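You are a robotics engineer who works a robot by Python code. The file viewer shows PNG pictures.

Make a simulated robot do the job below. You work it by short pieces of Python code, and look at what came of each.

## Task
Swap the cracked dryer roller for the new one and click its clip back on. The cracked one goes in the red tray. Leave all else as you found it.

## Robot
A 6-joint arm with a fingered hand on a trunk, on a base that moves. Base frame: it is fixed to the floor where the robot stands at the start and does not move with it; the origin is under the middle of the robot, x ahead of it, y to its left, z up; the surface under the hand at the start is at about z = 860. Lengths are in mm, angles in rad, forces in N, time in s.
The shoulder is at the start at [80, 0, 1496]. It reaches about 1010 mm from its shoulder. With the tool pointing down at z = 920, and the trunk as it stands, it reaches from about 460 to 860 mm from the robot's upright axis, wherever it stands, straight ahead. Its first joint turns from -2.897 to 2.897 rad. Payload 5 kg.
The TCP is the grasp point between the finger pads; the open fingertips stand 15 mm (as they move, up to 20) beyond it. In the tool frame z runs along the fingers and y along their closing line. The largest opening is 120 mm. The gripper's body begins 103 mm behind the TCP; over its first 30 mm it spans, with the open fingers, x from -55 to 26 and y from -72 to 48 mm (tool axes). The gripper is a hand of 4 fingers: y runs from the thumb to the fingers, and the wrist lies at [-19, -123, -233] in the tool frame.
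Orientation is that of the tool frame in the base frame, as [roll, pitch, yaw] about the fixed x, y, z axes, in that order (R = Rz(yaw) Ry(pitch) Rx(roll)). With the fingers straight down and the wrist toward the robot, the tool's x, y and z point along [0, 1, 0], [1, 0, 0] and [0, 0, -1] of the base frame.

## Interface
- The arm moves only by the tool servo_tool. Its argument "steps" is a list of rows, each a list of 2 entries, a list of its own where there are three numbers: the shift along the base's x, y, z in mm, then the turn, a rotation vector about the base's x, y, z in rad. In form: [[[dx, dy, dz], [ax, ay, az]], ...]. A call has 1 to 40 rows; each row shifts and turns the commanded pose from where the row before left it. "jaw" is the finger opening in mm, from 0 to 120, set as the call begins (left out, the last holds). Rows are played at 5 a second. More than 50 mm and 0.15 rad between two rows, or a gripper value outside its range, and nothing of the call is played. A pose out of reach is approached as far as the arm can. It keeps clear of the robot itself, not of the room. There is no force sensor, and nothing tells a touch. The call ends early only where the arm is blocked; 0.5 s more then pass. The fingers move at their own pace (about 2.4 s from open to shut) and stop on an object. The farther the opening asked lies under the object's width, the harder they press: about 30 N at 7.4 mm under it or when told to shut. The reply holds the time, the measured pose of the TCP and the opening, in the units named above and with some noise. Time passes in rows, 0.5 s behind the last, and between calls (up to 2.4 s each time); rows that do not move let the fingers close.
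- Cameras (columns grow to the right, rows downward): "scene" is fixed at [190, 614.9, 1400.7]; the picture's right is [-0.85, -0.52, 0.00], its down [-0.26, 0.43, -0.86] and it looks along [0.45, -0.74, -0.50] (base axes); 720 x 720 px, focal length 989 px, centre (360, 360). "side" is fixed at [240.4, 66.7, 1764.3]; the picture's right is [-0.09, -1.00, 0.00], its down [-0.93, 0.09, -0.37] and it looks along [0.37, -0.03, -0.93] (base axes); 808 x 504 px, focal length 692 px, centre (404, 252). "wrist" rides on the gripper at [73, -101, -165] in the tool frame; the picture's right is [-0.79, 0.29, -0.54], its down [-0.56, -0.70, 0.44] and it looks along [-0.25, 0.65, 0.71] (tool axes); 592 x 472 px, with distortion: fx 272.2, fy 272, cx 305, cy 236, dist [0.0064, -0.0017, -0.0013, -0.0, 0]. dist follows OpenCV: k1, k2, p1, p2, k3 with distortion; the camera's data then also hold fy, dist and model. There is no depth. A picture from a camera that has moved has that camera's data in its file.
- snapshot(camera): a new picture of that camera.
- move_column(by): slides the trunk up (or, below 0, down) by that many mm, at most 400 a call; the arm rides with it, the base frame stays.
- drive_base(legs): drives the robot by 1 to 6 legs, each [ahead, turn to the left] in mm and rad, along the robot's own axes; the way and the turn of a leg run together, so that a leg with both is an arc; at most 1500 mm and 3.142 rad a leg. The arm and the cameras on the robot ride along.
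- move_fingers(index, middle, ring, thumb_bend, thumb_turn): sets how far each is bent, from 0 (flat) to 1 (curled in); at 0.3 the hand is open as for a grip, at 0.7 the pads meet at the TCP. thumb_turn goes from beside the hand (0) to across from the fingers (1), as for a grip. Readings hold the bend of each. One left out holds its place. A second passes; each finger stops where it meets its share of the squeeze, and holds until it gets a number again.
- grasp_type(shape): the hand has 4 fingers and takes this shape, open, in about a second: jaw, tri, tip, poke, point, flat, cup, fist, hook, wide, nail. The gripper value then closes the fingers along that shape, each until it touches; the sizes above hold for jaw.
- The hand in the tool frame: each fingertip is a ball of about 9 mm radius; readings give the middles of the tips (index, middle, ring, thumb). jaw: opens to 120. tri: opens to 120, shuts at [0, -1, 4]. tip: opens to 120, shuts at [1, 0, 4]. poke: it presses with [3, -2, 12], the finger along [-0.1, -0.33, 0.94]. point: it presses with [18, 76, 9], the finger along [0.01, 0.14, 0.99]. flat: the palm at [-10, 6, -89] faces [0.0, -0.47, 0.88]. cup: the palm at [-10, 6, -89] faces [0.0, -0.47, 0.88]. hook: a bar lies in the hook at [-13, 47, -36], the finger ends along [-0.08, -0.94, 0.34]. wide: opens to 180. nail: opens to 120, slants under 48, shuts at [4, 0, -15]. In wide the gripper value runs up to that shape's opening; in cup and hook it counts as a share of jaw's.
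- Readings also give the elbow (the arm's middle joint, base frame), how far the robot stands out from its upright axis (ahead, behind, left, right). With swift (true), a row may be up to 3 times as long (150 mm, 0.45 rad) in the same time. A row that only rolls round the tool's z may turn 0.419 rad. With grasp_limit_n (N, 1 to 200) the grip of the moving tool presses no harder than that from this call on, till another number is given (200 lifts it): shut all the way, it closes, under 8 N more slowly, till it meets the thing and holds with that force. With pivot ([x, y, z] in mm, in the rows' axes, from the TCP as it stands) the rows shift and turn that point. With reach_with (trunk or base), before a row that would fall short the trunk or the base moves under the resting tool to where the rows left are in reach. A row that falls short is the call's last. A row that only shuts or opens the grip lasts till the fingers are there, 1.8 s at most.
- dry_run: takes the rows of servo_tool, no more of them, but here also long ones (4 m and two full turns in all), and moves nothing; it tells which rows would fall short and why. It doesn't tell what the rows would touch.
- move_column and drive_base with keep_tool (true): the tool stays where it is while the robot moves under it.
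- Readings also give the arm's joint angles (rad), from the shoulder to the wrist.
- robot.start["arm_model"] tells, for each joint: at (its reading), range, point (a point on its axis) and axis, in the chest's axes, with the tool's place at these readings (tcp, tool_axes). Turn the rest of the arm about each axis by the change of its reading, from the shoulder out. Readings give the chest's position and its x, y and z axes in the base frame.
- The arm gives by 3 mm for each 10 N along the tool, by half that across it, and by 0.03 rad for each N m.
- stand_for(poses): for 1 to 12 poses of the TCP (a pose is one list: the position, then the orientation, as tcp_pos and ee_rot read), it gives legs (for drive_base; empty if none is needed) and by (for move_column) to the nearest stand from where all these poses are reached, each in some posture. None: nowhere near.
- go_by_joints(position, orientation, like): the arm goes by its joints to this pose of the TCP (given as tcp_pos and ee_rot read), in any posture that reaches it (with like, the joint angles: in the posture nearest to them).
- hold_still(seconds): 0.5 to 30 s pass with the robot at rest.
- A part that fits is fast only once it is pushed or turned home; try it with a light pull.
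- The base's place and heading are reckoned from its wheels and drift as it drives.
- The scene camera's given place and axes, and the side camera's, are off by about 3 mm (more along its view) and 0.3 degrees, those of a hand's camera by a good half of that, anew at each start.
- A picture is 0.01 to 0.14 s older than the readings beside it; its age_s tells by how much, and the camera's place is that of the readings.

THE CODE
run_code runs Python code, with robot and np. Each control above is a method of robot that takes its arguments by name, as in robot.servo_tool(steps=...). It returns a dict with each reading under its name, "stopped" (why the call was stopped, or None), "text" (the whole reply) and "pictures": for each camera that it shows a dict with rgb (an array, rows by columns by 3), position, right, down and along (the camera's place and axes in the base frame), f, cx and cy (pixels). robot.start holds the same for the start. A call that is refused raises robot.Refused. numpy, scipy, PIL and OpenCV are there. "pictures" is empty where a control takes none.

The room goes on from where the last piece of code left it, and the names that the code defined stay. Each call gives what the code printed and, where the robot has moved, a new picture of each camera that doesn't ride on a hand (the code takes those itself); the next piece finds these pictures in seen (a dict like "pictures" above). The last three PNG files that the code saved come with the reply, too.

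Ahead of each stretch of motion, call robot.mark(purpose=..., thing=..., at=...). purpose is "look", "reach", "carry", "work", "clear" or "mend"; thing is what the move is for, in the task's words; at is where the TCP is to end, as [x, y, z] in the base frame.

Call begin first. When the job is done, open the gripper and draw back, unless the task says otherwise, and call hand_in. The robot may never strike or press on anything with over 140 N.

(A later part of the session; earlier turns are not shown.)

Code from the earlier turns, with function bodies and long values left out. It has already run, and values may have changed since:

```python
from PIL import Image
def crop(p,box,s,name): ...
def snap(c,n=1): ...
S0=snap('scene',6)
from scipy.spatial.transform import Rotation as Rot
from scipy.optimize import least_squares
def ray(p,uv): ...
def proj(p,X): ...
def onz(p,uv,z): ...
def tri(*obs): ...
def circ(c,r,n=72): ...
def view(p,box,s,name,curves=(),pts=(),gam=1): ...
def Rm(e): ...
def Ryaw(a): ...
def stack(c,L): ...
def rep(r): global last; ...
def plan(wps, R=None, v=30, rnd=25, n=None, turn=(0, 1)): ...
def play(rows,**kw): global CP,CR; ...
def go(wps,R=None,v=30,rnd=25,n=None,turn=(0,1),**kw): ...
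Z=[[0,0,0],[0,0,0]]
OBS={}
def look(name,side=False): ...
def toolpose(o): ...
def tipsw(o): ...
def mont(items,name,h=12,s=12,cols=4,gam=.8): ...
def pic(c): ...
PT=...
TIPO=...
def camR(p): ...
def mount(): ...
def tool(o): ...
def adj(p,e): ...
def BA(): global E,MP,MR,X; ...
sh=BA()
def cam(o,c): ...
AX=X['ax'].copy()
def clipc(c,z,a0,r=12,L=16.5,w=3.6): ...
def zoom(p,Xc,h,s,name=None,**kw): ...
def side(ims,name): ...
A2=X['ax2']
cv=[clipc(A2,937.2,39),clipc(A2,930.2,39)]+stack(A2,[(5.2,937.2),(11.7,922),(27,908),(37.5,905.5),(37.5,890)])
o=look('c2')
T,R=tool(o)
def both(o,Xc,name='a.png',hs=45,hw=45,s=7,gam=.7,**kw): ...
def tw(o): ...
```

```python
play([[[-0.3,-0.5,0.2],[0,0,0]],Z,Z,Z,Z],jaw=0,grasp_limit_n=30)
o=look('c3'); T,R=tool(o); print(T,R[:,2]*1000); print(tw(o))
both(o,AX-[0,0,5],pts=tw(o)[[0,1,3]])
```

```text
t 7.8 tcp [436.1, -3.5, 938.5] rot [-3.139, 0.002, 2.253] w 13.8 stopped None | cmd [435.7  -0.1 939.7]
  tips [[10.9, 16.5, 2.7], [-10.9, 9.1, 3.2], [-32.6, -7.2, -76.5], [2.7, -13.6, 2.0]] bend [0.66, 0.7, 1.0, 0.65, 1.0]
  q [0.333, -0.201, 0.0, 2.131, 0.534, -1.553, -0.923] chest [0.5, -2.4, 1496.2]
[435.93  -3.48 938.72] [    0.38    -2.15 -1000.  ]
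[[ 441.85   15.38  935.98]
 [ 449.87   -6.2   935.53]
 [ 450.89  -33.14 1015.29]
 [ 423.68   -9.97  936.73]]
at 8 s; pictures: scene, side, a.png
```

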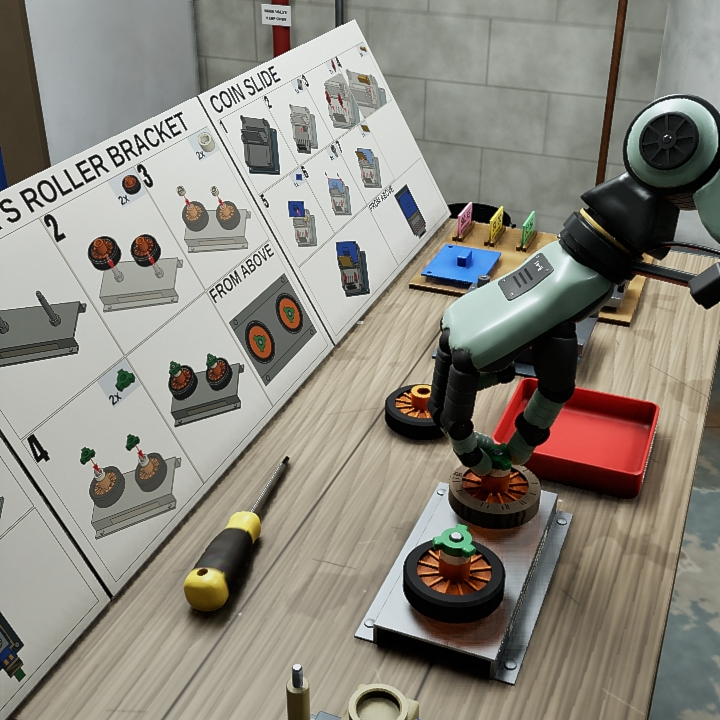

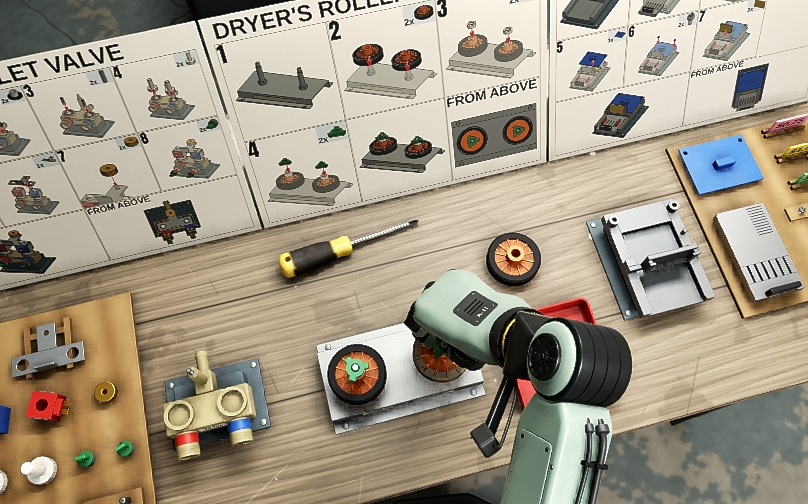

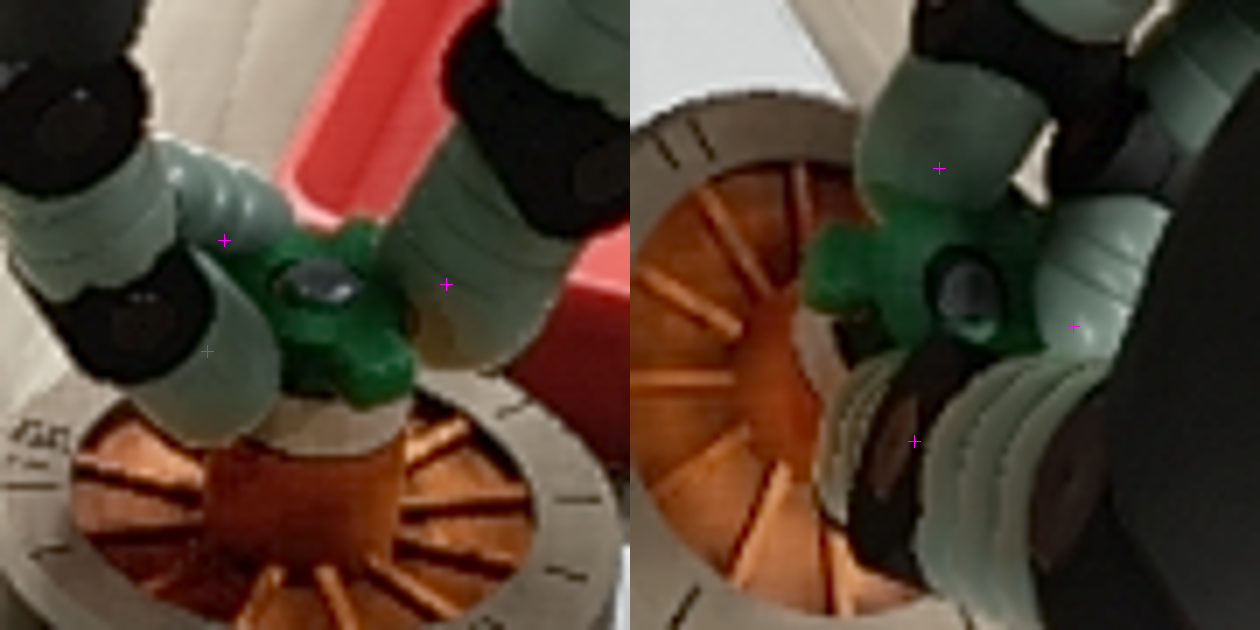

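```python
robot.mark(purpose='mend',thing='grip on the clip',at=[435.7,-0.1,939.7])
play([Z,Z,Z],jaw=15)
o=look('c4'); T,R=tool(o); print(T,R[:,2]*1000); print(tw(o), np.linalg.norm((tw(o)-AX)[:,:2],axis=1))
both(o,AX-[0,0,5],pts=tw(o)[[0,1,3]])
```

```text
t 9.0 tcp [436.6, -1.3, 938.8] rot [-3.141, 0.0, 2.255] w 13.9 stopped None | cmd [435.7  -0.1 939.7]
  tips [[11.4, 18.1, 5.1], [-11.1, 10.7, 4.0], [-33.4, -8.3, -66.0], [-0.3, -20.2, 3.8]] bend [0.63, 0.69, 0.96, 0.64, 1.0]
  q [0.33, -0.202, 0.0, 2.131, 0.534, -1.553, -0.918] chest [0.4, -0.9, 1495.7]
[435.86  -0.07 938.47] [   -1.74     0.26 -1000.  ]
[[ 442.64   20.21  933.37]
 [ 451.16   -1.89  934.45]
 [ 450.7   -31.2  1004.44]
 [ 420.41  -13.09  934.7 ]] [21.08 16.23 35.34 20.04]
at 9 s; pictures: scene, side, a.png
```

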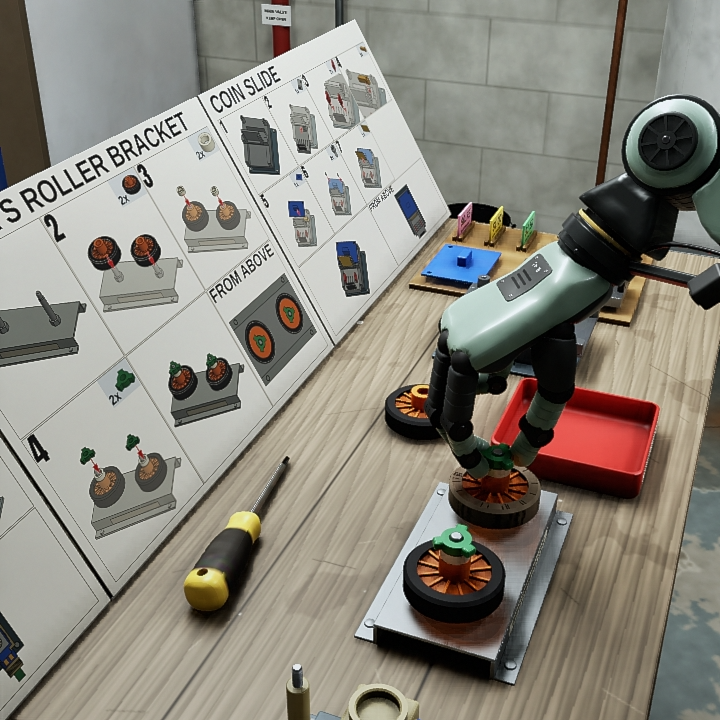

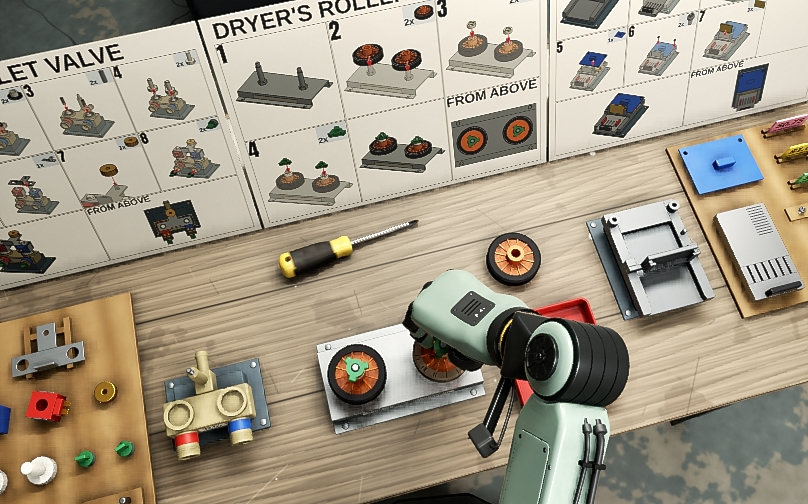

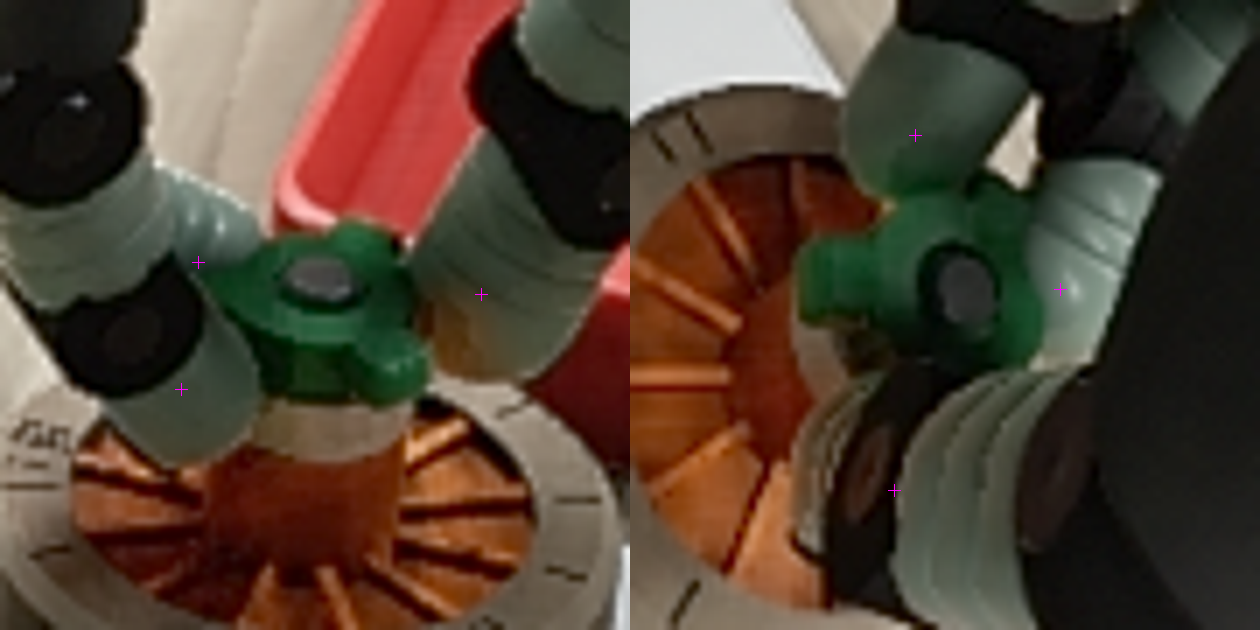

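```python
side([zoom(cam(OBS[k],'S'),AX-[0,0,5],24,9,gam=.55) for k in ('c2','c3','c4')],'a.png')
side([zoom(cam(OBS[k],'W'),AX-[0,0,3],28,8,gam=.5) for k in ('c2','c3','c4')],'b.png')
print(last['text'])
```

```text
time: 9.0
tcp_pos: [436.6, -1.3, 938.8]
ee_rot: [-3.141, 0.0, 2.255]
width: 13.9
shape: tri
bend: [0.63, 0.69, 0.96, 0.64, 1.0]
fingertips: [[11.4, 18.1, 5.1], [-11.1, 10.7, 4.0], [-33.4, -8.3, -66.0], [-0.3, -20.2, 3.8]]
joint angles: [0.33, -0.202, 0.0, 2.131, 0.534, -1.553, -0.918]
elbow: [41.1, 11.1, 1092.3]
joints allow a turn about the tool's z of: [0.175, -0.698]
trunk travel left (down, up): [-775.0, 65.0]
robot x, y, heading: [0.2, 0.7, -0.005]
stands out: [504.0, 296.0, 338.0, 338.0]
chest position: [0.4, -0.9, 1495.7]
chest axes: [[1.0, 0.0003, -0.0001], [-0.0003, 1.0, 0.0], [0.0001, 0.0, 1.0]]
at 9 s; pictures: a.png, b.png
```

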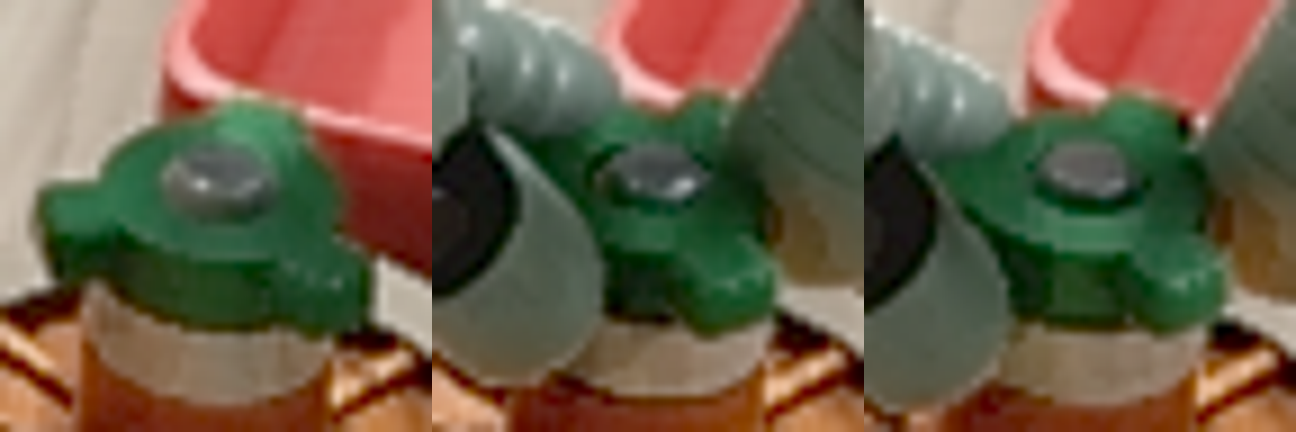

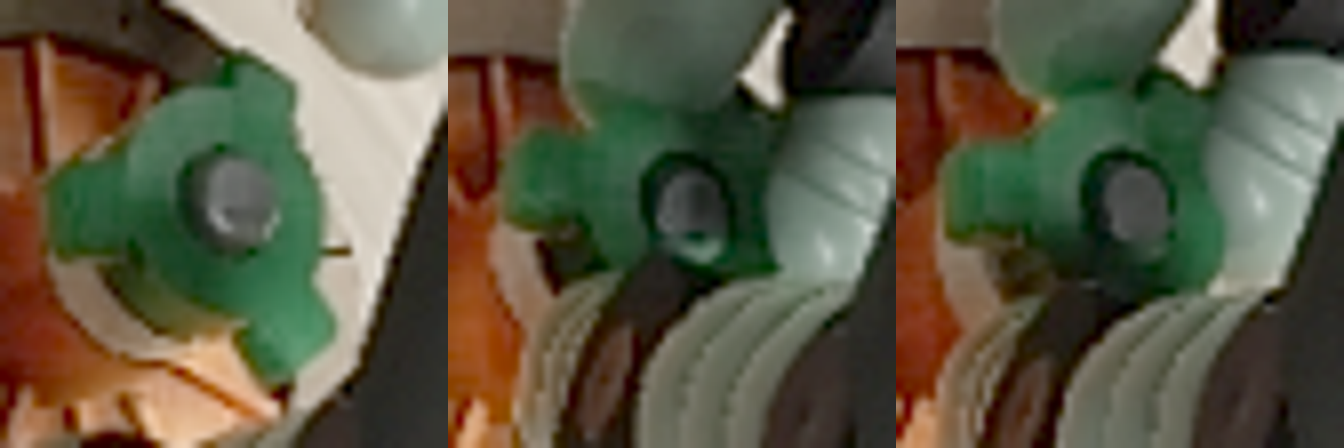

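```python
def zuv(p,Xc,h,s,xy):
    u,v=np.round(proj(p,Xc)[0]).astype(int); return np.array([u-h+xy[0]/s,v-h+xy[1]/s])
def intool(o,Xw):
    T,R=tool(o); return (np.array(Xw)-T)@R
for k,xy in (('c2',(233,195)),('c3',(693-448,198)),('c4',(1141-896,203))):
    o=OBS[k]; p=cam(o,'W'); uv=zuv(p,AX-[0,0,3],28,8,xy); Xw=onz(p,uv,AX[2]); print(k,uv,Xw,intool(o,Xw), 'by reading',(AX-toolpose(o)[0])@toolpose(o)[1])
for k,o in OBS.items():
    T,R=toolpose(o); print(k,(o['W']['position']-T)@R, Rot.from_matrix(MR.T@R.T@camR(o['W'])).as_rotvec()*1000)
```

```text
c2 [301.12 292.38] [435.44   2.1  939.41] [ 0.28  0.23 -0.58] by reading [ 0.25 -1.07 -0.8 ]
c3 [298.62 285.75] [436.32   2.05 939.41] [ 4.04  3.79 -0.7 ] by reading [ 3.75  1.77 -0.92]
c4 [300.62 290.38] [435.95   1.75 939.41] [ 1.36  1.22 -0.94] by reading [ 2.36 -0.   -0.61]
c1 [  73.59 -101.52 -165.36] [-0.48 -0.38  0.4 ]
c0 [  72.32 -101.45 -165.26] [ 0.48  0.38 -0.4 ]
c2 [  74.05 -101.84 -165.31] [ 1.23  1.38 -0.05]
c3 [  72.97 -101.93 -165.38] [ 1.74  0.38 -0.22]
c4 [  74.02 -101.29 -165.14] [ 0.67 -1.86 -0.3 ]
at 9 s; pictures: none, as the robot has not moved
```

```python
play([Z,Z],jaw=30)
play([Z,Z,Z,Z],jaw=0,grasp_limit_n=8)
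o=look('c5'); T,R=tool(o); print(T,R[:,2]*1000); print(tw(o), np.linalg.norm((tw(o)-AX)[:,:2],axis=1))
both(o,AX-[0,0,3],hs=35,hw=35,gam=.55,pts=tw(o)[[0,1,3]])
```

```text
t 10.7 tcp [435.3, 0.3, 939.0] rot [-3.141, -0.002, 2.255] w 31.1 stopped None | cmd [435.7  -0.1 939.7]
  tips [[12.0, 24.5, 5.2], [-11.2, 24.0, 4.8], [-33.7, -7.8, -65.3], [0.3, -25.7, 2.9]] bend [0.6, 0.6, 0.95, 0.59, 1.0]
  q [0.328, -0.202, 0.0, 2.131, 0.534, -1.553, -0.916] chest [0.2, -0.7, 1495.7]
t 12.4 tcp [435.4, 0.2, 939.0] rot [-3.141, -0.002, 2.255] w 17.5 stopped None | cmd [435.7  -0.1 939.7]
  tips [[11.4, 20.6, 5.0], [-10.6, 13.5, 4.5], [-33.4, -6.4, -73.9], [0.4, -19.3, 2.5]] bend [0.62, 0.67, 1.0, 0.64, 1.0]
  q [0.328, -0.202, 0.0, 2.131, 0.534, -1.553, -0.916] chest [0.2, -0.8, 1495.7]
[433.98   0.6  938.24] [   -2.83     0.94 -1000.  ]
[[ 442.7    22.46  933.24]
 [ 451.13    0.94  933.69]
 [ 450.37  -29.38 1012.07]
 [ 418.78  -11.31  935.77]] [23.22 16.02 33.58 20.17]
at 12 s; pictures: scene, side, a.png
```

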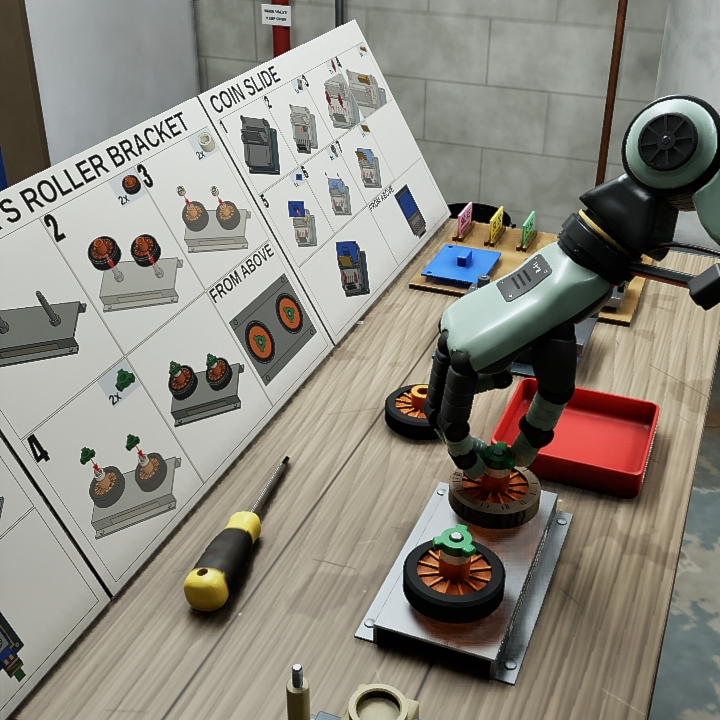

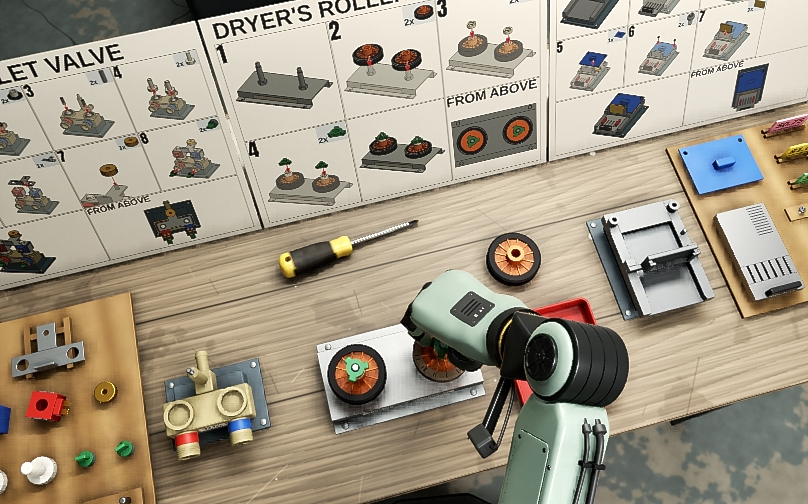

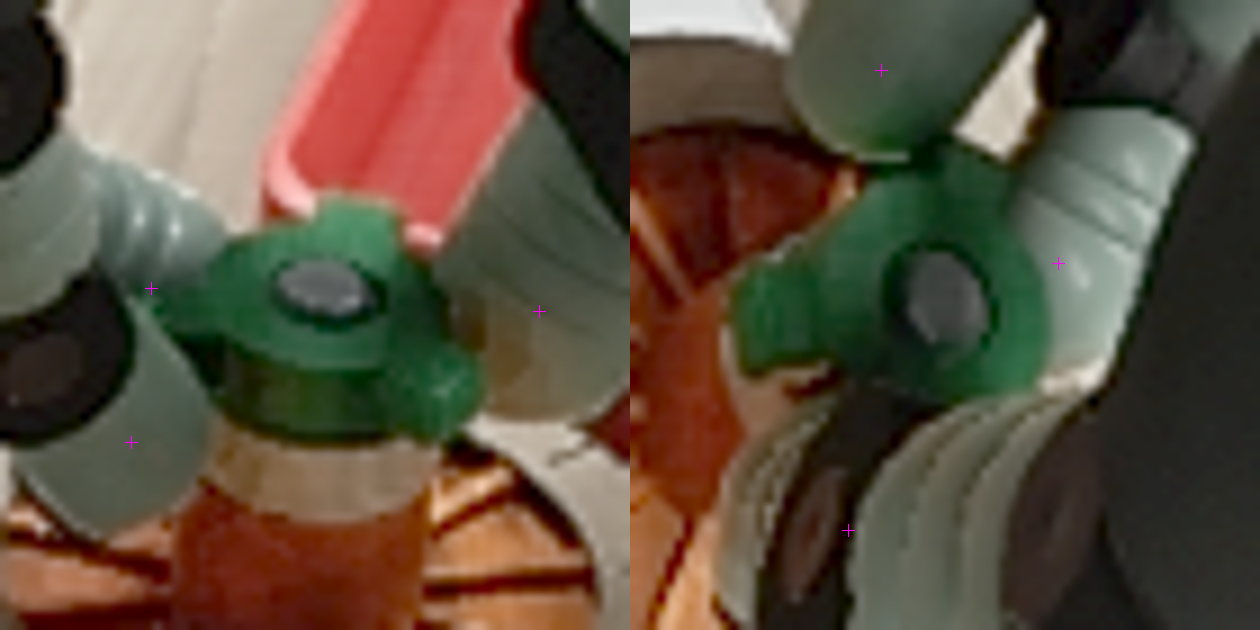

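```python
robot.mark(purpose='work',thing='clip, pulled off the axle',at=[435.7,0,960])
play([Z,Z,[[0,0,1.5],[0,0,0]],[[0,0,2],[0,0,0]],[[0,0,2],[0,0,0]]],jaw=0,grasp_limit_n=13)
o=look('c6'); T,R=tool(o); print(T,R[:,2]*1000); print(tw(o), np.linalg.norm((tw(o)-AX)[:,:2],axis=1))
both(o,AX-[0,0,3],hs=35,hw=35,gam=.55,pts=tw(o)[[0,1,3]])
```

```text
t 13.9 tcp [435.5, -0.6, 944.5] rot [-3.14, 0.001, 2.252] w 14.9 stopped None | cmd [435.7  -0.1 945.2]
  tips [[10.8, 16.7, 3.6], [-12.0, 12.6, 3.4], [-32.8, -4.7, -77.9], [0.6, -16.1, 2.8]] bend [0.65, 0.68, 1.0, 0.65, 1.0]
  q [0.328, -0.199, 0.0, 2.147, 0.534, -1.567, -0.908] chest [-0.0, -1.2, 1495.7]
[435.18   0.31 944.49] [   -1.65     1.12 -1000.  ]
[[ 441.29   19.24  940.9 ]
 [ 452.53   -1.02  941.06]
 [ 452.4   -28.17 1022.33]
 [ 422.32   -9.4   941.7 ]] [19.71 17.49 33.5  16.19]
at 14 s; pictures: scene, side, a.png
```

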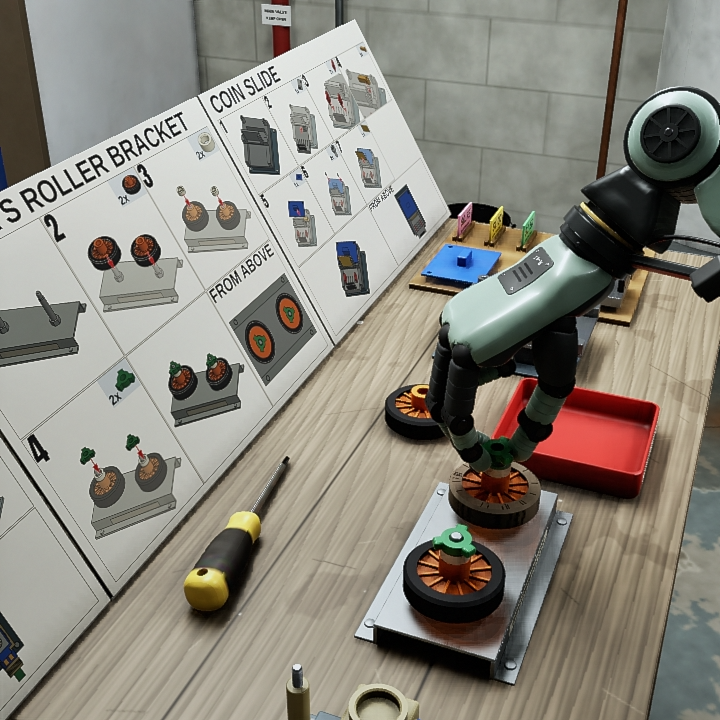

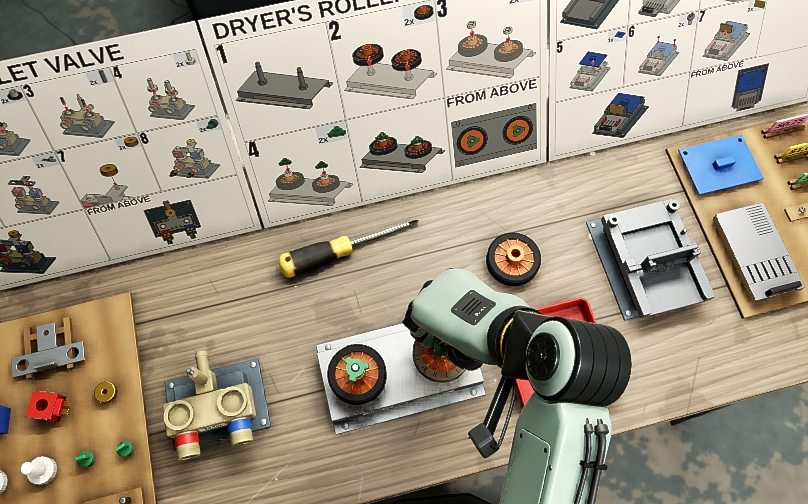

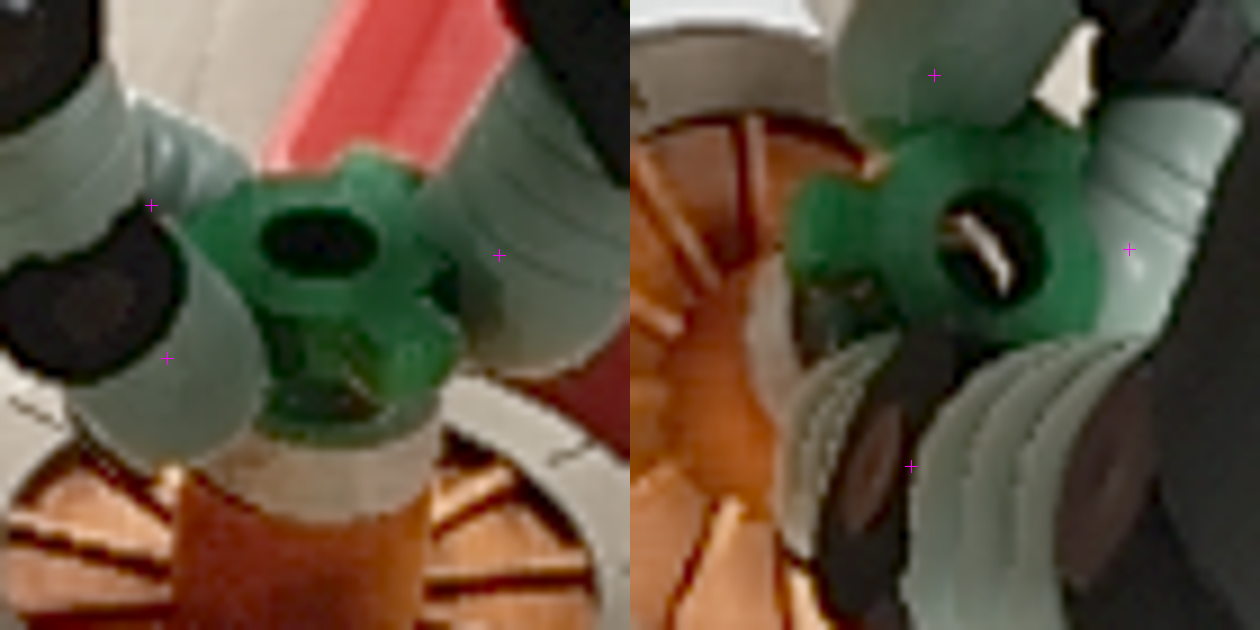

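```python
robot.mark(purpose='carry',thing='clip, to the bench for now',at=[545,35,875])
go([[435.7,-0.1,978],[545,35,978],[545,35,878]],v=26,rnd=22,grasp_limit_n=9)
o=look('c7',True); T,R=tool(o); print(T,R[:,2]*1000); print(tw(o))
both(o,T-[0,0,5],hs=35,hw=35,gam=.55,pts=tw(o)[[0,1,3]])
view(o['S'],(435,430,555,540),8,'b.png',gam=.7)
```

```text
t 17.1 tcp [544.8, 34.8, 876.3] rot [-3.14, -0.002, 2.256] w 13.0 stopped None | cmd [545.  35. 878.]
  tips [[10.9, 16.6, 3.9], [-12.3, 12.2, 4.9], [-32.8, -4.7, -77.9], [-0.3, -15.1, 3.2]] bend [0.66, 0.68, 1.0, 0.66, 1.0]
  q [0.15, 0.016, 0.0, 1.73, 0.48, -1.311, -0.855] chest [0.2, -0.7, 1495.7]
[544.19  35.81 876.55] [   -2.77     1.23 -1000.  ]
[[550.14  54.76 872.66]
 [561.41  34.01 871.6 ]
 [561.52   7.34 954.37]
 [532.68  26.03 873.37]]
at 17 s; pictures: scene, side, a.png, b.png
```

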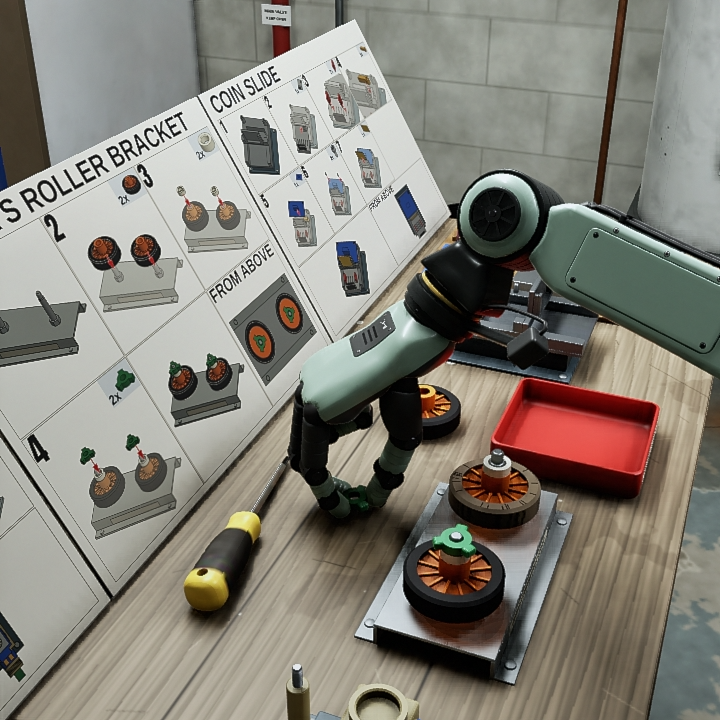

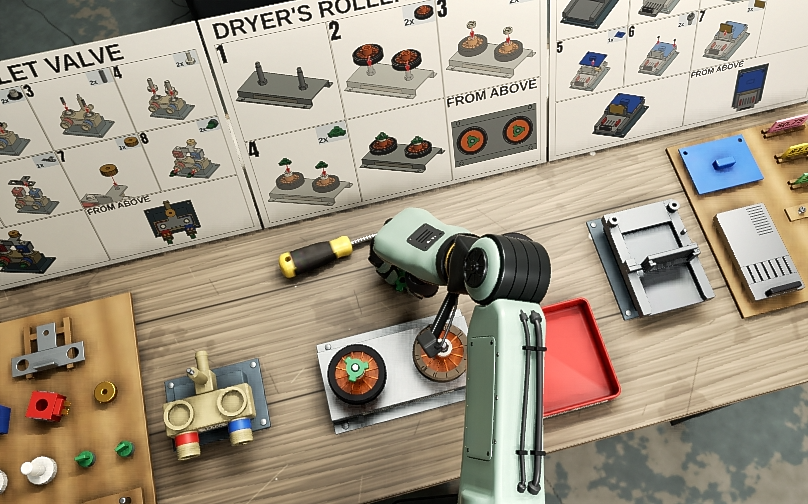

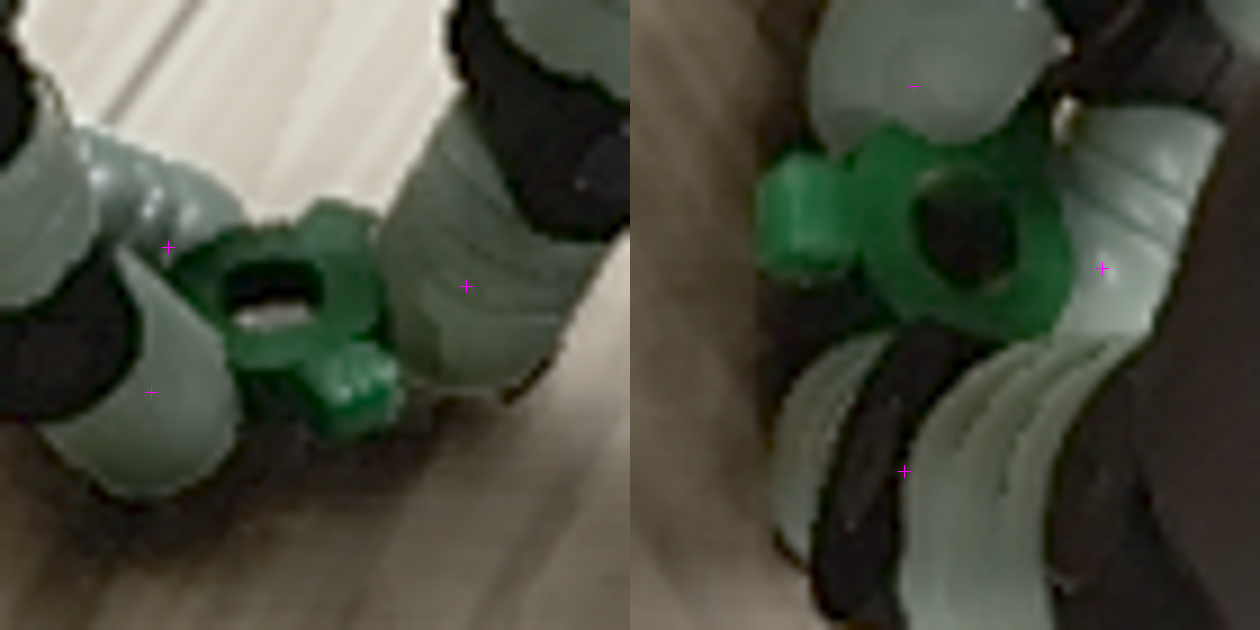

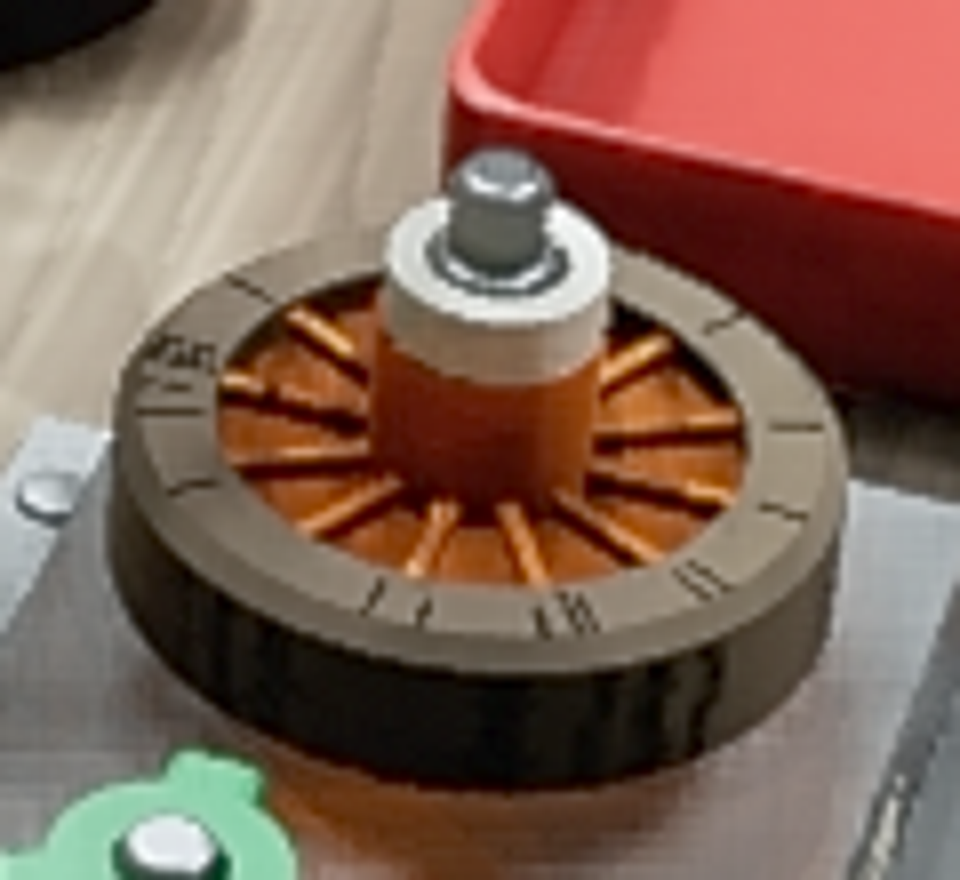

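```python
play([[[0,0,-1.5],[0,0,0]],[[0,0,-0.8],[0,0,0]]])
robot.mark(purpose='clear',thing='clip',at=[545,35,905])
play([Z,Z,Z,[[0,0,3],[0,0,0]],[[0,0,10],[0,0,0]],[[0,0,14],[0,0,0]]],jaw=38)
o=look('c8'); T,R=tool(o); print(T,R[:,2]*1000); print(tw(o))
both(o,[545,35,870],hs=45,hw=45,gam=.6)
```

```text
t 17.7 tcp [544.8, 34.3, 875.5] rot [-3.14, -0.002, 2.256] w 13.3 stopped None | cmd [545.   35.  875.7]
  tips [[10.9, 16.6, 3.9], [-12.3, 12.2, 4.9], [-32.8, -4.7, -77.9], [-0.3, -15.1, 3.2]] bend [0.66, 0.68, 1.0, 0.66, 1.0]
  q [0.15, 0.014, 0.0, 1.724, 0.48, -1.306, -0.859] chest [0.2, -0.8, 1495.7]
t 20.3 tcp [544.9, 34.9, 902.9] rot [-3.14, 0.0, 2.256] w 38.4 stopped None | cmd [545.   35.  902.7]
  tips [[11.1, 28.2, 5.3], [-12.5, 28.5, 4.1], [-33.0, -8.2, -66.5], [-0.5, -28.8, 2.5]] bend [0.57, 0.58, 0.95, 0.57, 1.0]
  q [0.15, 0.019, 0.0, 1.801, 0.471, -1.375, -0.82] chest [0.2, -0.8, 1495.7]
[544.85  36.54 902.78] [    0.63     1.24 -1000.  ]
[[559.67  62.99 897.52]
 [574.83  44.9  898.7 ]
 [559.35   5.72 969.25]
 [522.87  17.93 900.24]]
at 20 s; pictures: scene, side, a.png
```

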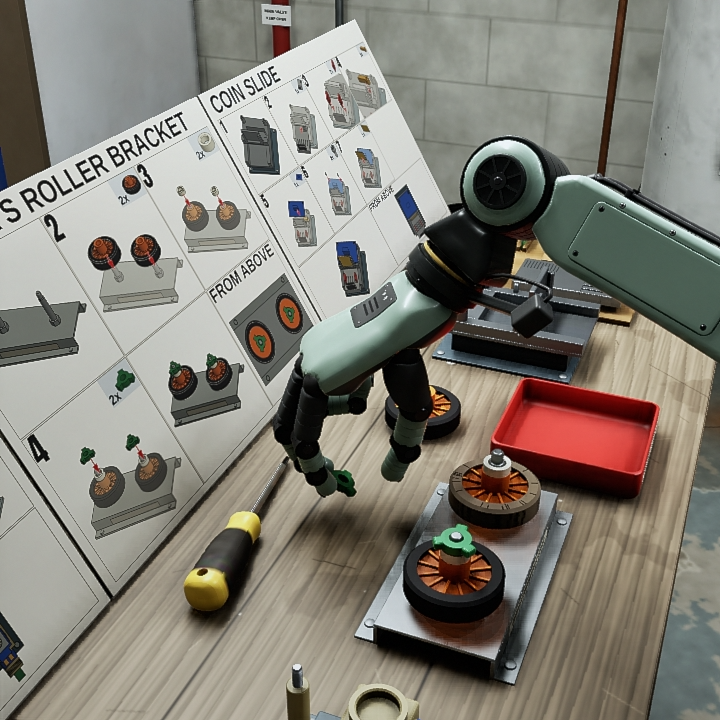

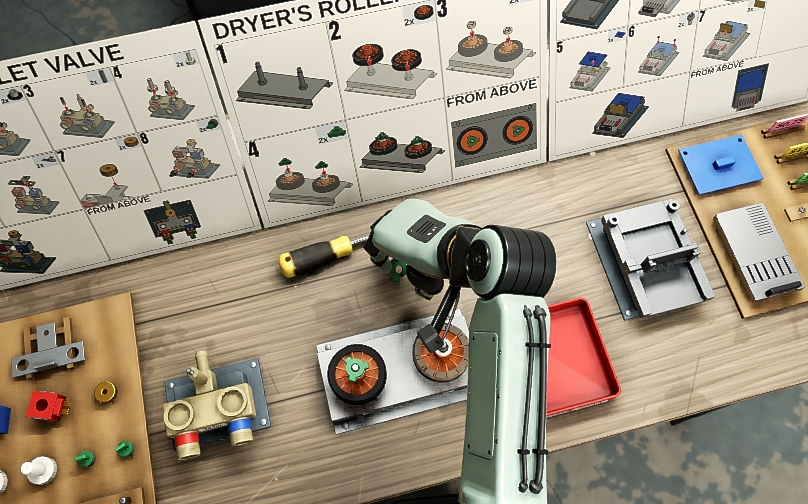

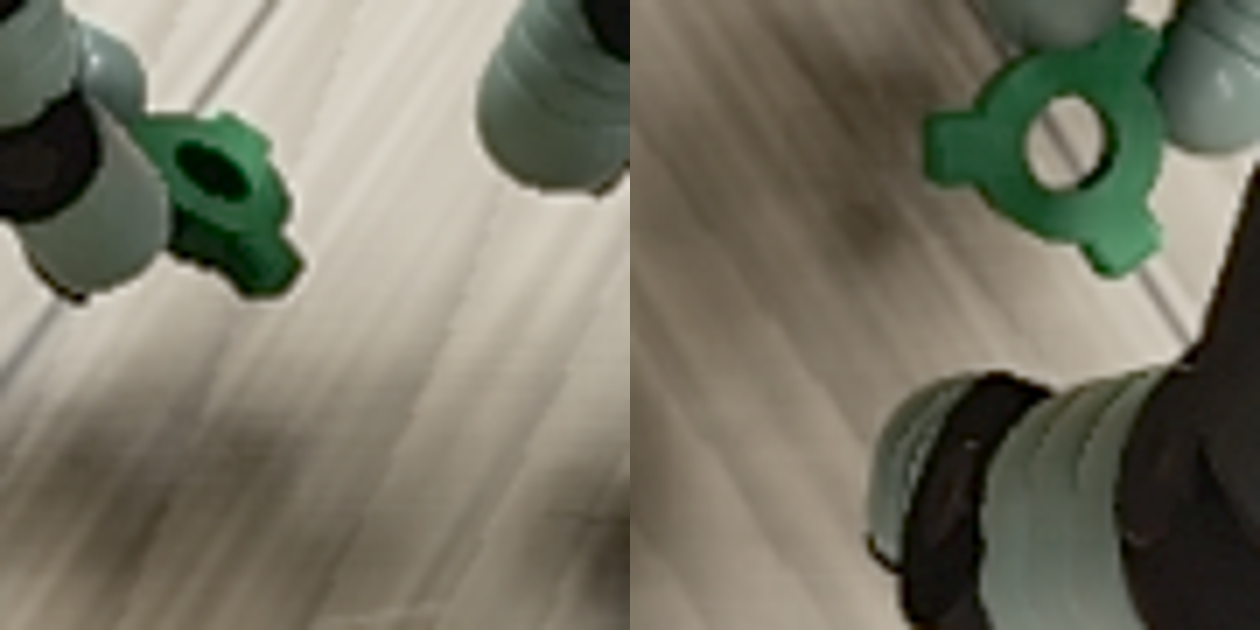

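```python
robot.mark(purpose='mend',thing='clip, stuck between two fingers',at=[541,32,876])
go([[541,32,876.0]],v=11)
o=look('c9'); T,R=tool(o); print(T); print(tw(o))
both(o,[545,35,868],hs=45,hw=45,gam=.6)
rep(robot.move_fingers(index=0.46))
o=look('c10'); T,R=tool(o); print(T); print(tw(o))
both(o,[545,35,868],'b.png',hs=45,hw=45,gam=.6)
```

```text
t 21.6 tcp [539.7, 31.9, 875.2] rot [-3.14, -0.002, 2.256] w 38.4 stopped None | cmd [541.  32. 876.]
  tips [[11.1, 28.2, 5.3], [-12.5, 28.5, 4.1], [-33.0, -8.2, -66.5], [-0.5, -28.8, 2.5]] bend [0.57, 0.58, 0.95, 0.57, 1.0]
  q [0.161, 0.005, 0.0, 1.737, 0.483, -1.311, -0.866] chest [0.2, -0.8, 1495.7]
[540.29  32.77 875.11]
[[555.15  59.18 869.81]
 [570.27  41.06 870.95]
 [554.9    1.91 941.54]
 [518.26  14.21 872.64]]
t 22.7 tcp [539.9, 32.0, 875.1] rot [-3.14, 0.0, 2.256] w 58.8 stopped None | cmd [541.  32. 876.]
  tips [[7.3, 44.4, 5.4], [-12.5, 28.5, 4.1], [-33.0, -8.2, -66.5], [-0.5, -28.8, 2.5]] bend [0.46, 0.58, 0.95, 0.57, 1.0]
  q [0.159, 0.005, 0.0, 1.737, 0.483, -1.311, -0.866] chest [0.3, -0.8, 1495.7]
[540.57  32.89 875.  ]
[[570.39  66.58 869.55]
 [570.56  41.19 870.83]
 [555.2    2.08 941.45]
 [518.55  14.32 872.54]]
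at 23 s; pictures: scene, side, a.png, b.png
```

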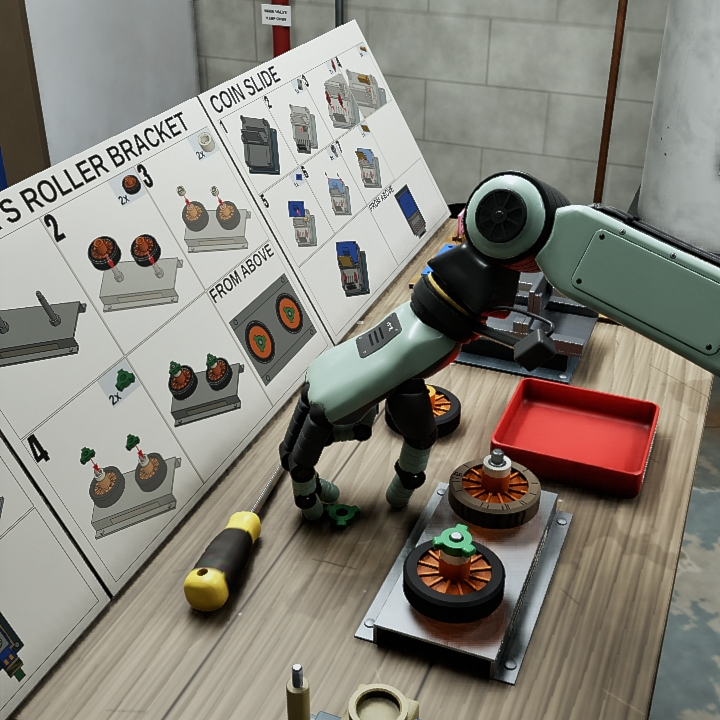

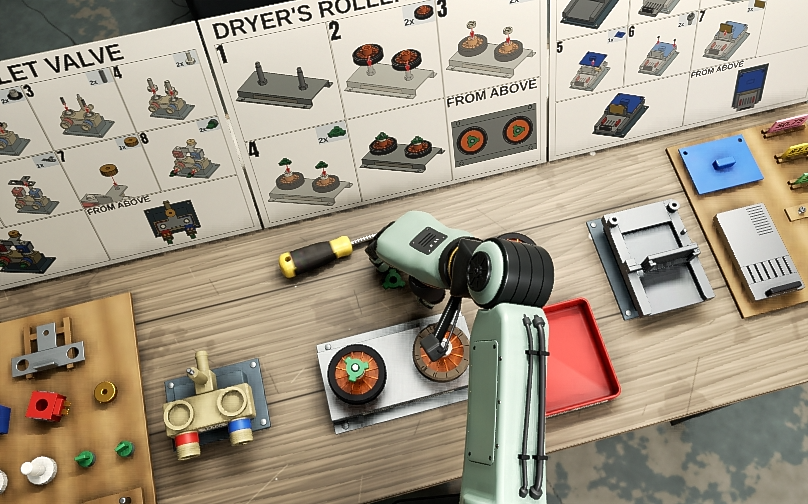

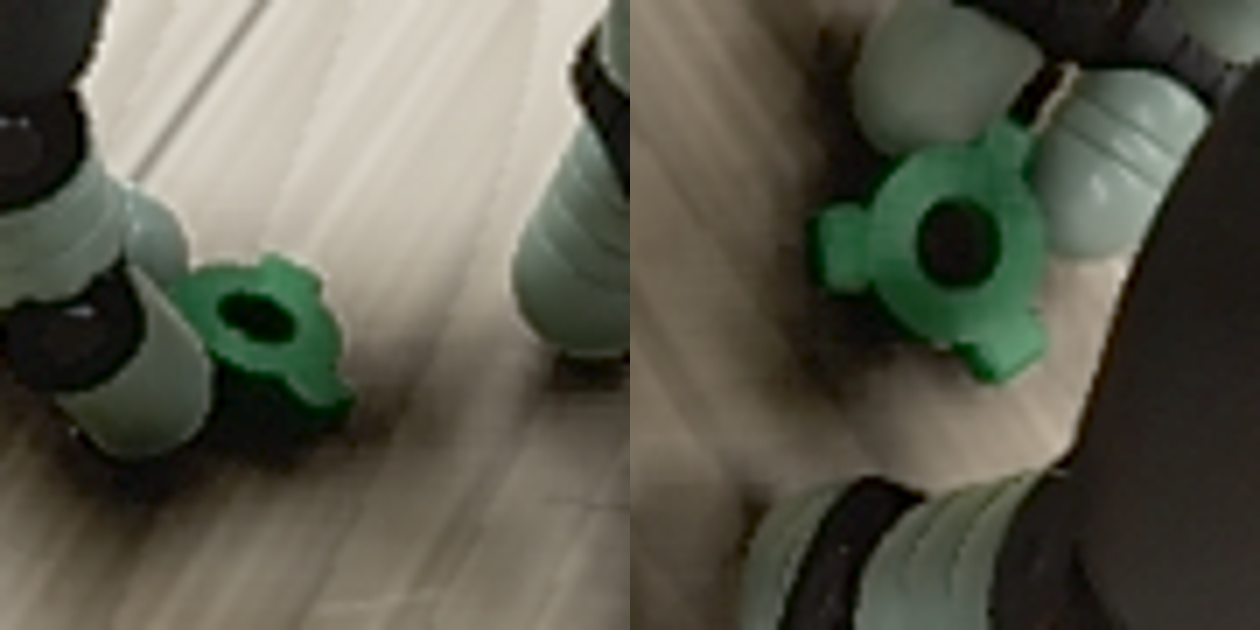

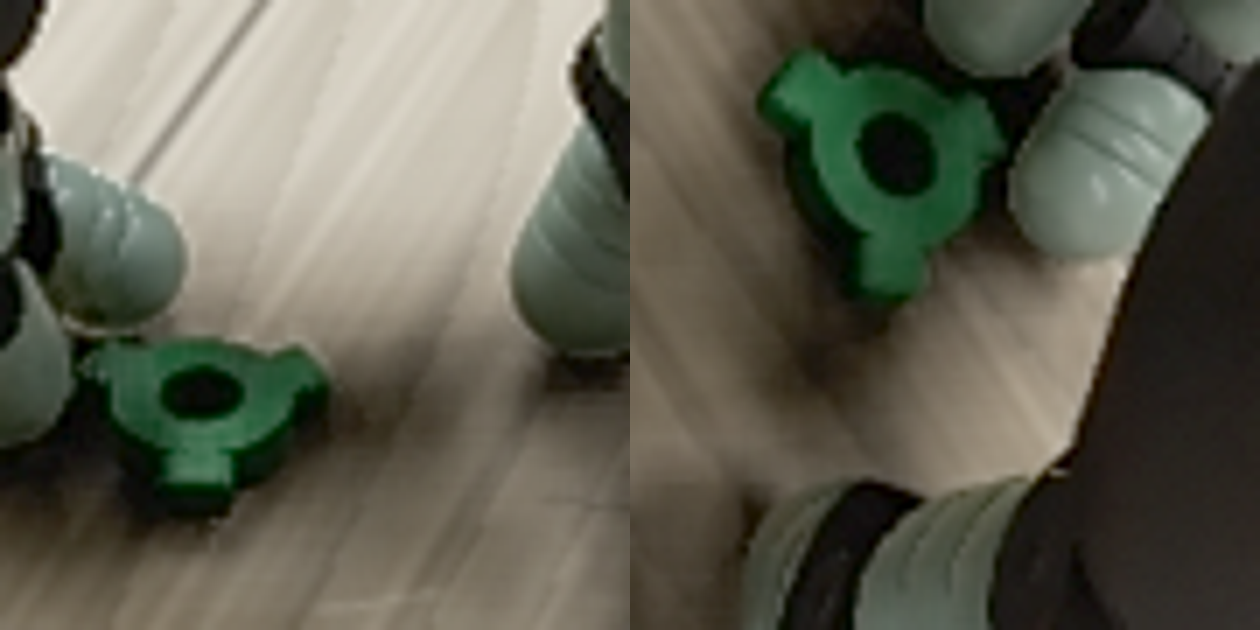

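```python
robot.mark(purpose='reach',thing='cracked roller',at=[435.4,0,904])
go([[541,32,982],[435.4,0,982],[435.4,0,904]],v=30,rnd=30,jaw=98)
o=look('r1'); T,R=tool(o); print(T); print(tw(o), np.linalg.norm((tw(o)-AX)[:,:2],axis=1))
both(o,AX-[0,0,30],hs=90,hw=90,gam=.7,s=6,pts=tw(o)[[0,1,3]])
Sc=adj(S0,E['S']); Dc=cam(OBS['c8'],'D')
view(Sc,(480,365,675,510),6,'b.png')
```

```text
t 25.9 tcp [434.3, 0.4, 902.8] rot [-3.14, -0.002, 2.256] w 96.6 stopped None | cmd [435.4  -0.  904. ]
  tips [[11.0, 57.9, 5.2], [-12.0, 57.5, 3.9], [-33.0, -8.2, -66.5], [0.2, -59.4, 2.7]] bend [0.37, 0.38, 0.95, 0.38, 0.98]
  q [0.328, -0.22, 0.0, 2.04, 0.538, -1.461, -0.972] chest [0.3, -0.8, 1495.7]
[435.67   1.56 903.02]
[[473.57  46.69 897.73]
 [487.8   28.61 898.98]
 [450.37 -29.21 969.47]
 [389.51 -35.83 900.45]] [60.08 59.71 33.42 58.32]
Traceback (most recent call last):
  File "code20", line 6, in <module>
    Sc=adj(S0,E['S']); Dc=cam(OBS['c8'],'D')
                          ~~~^^^^^^^^^^^^^^^
  File "code8", line 48, in cam
    def cam(o,c): return adj(o[c],E[c])
                             ~^^^
KeyError: 'D'
at 26 s; pictures: scene, side, a.png
```

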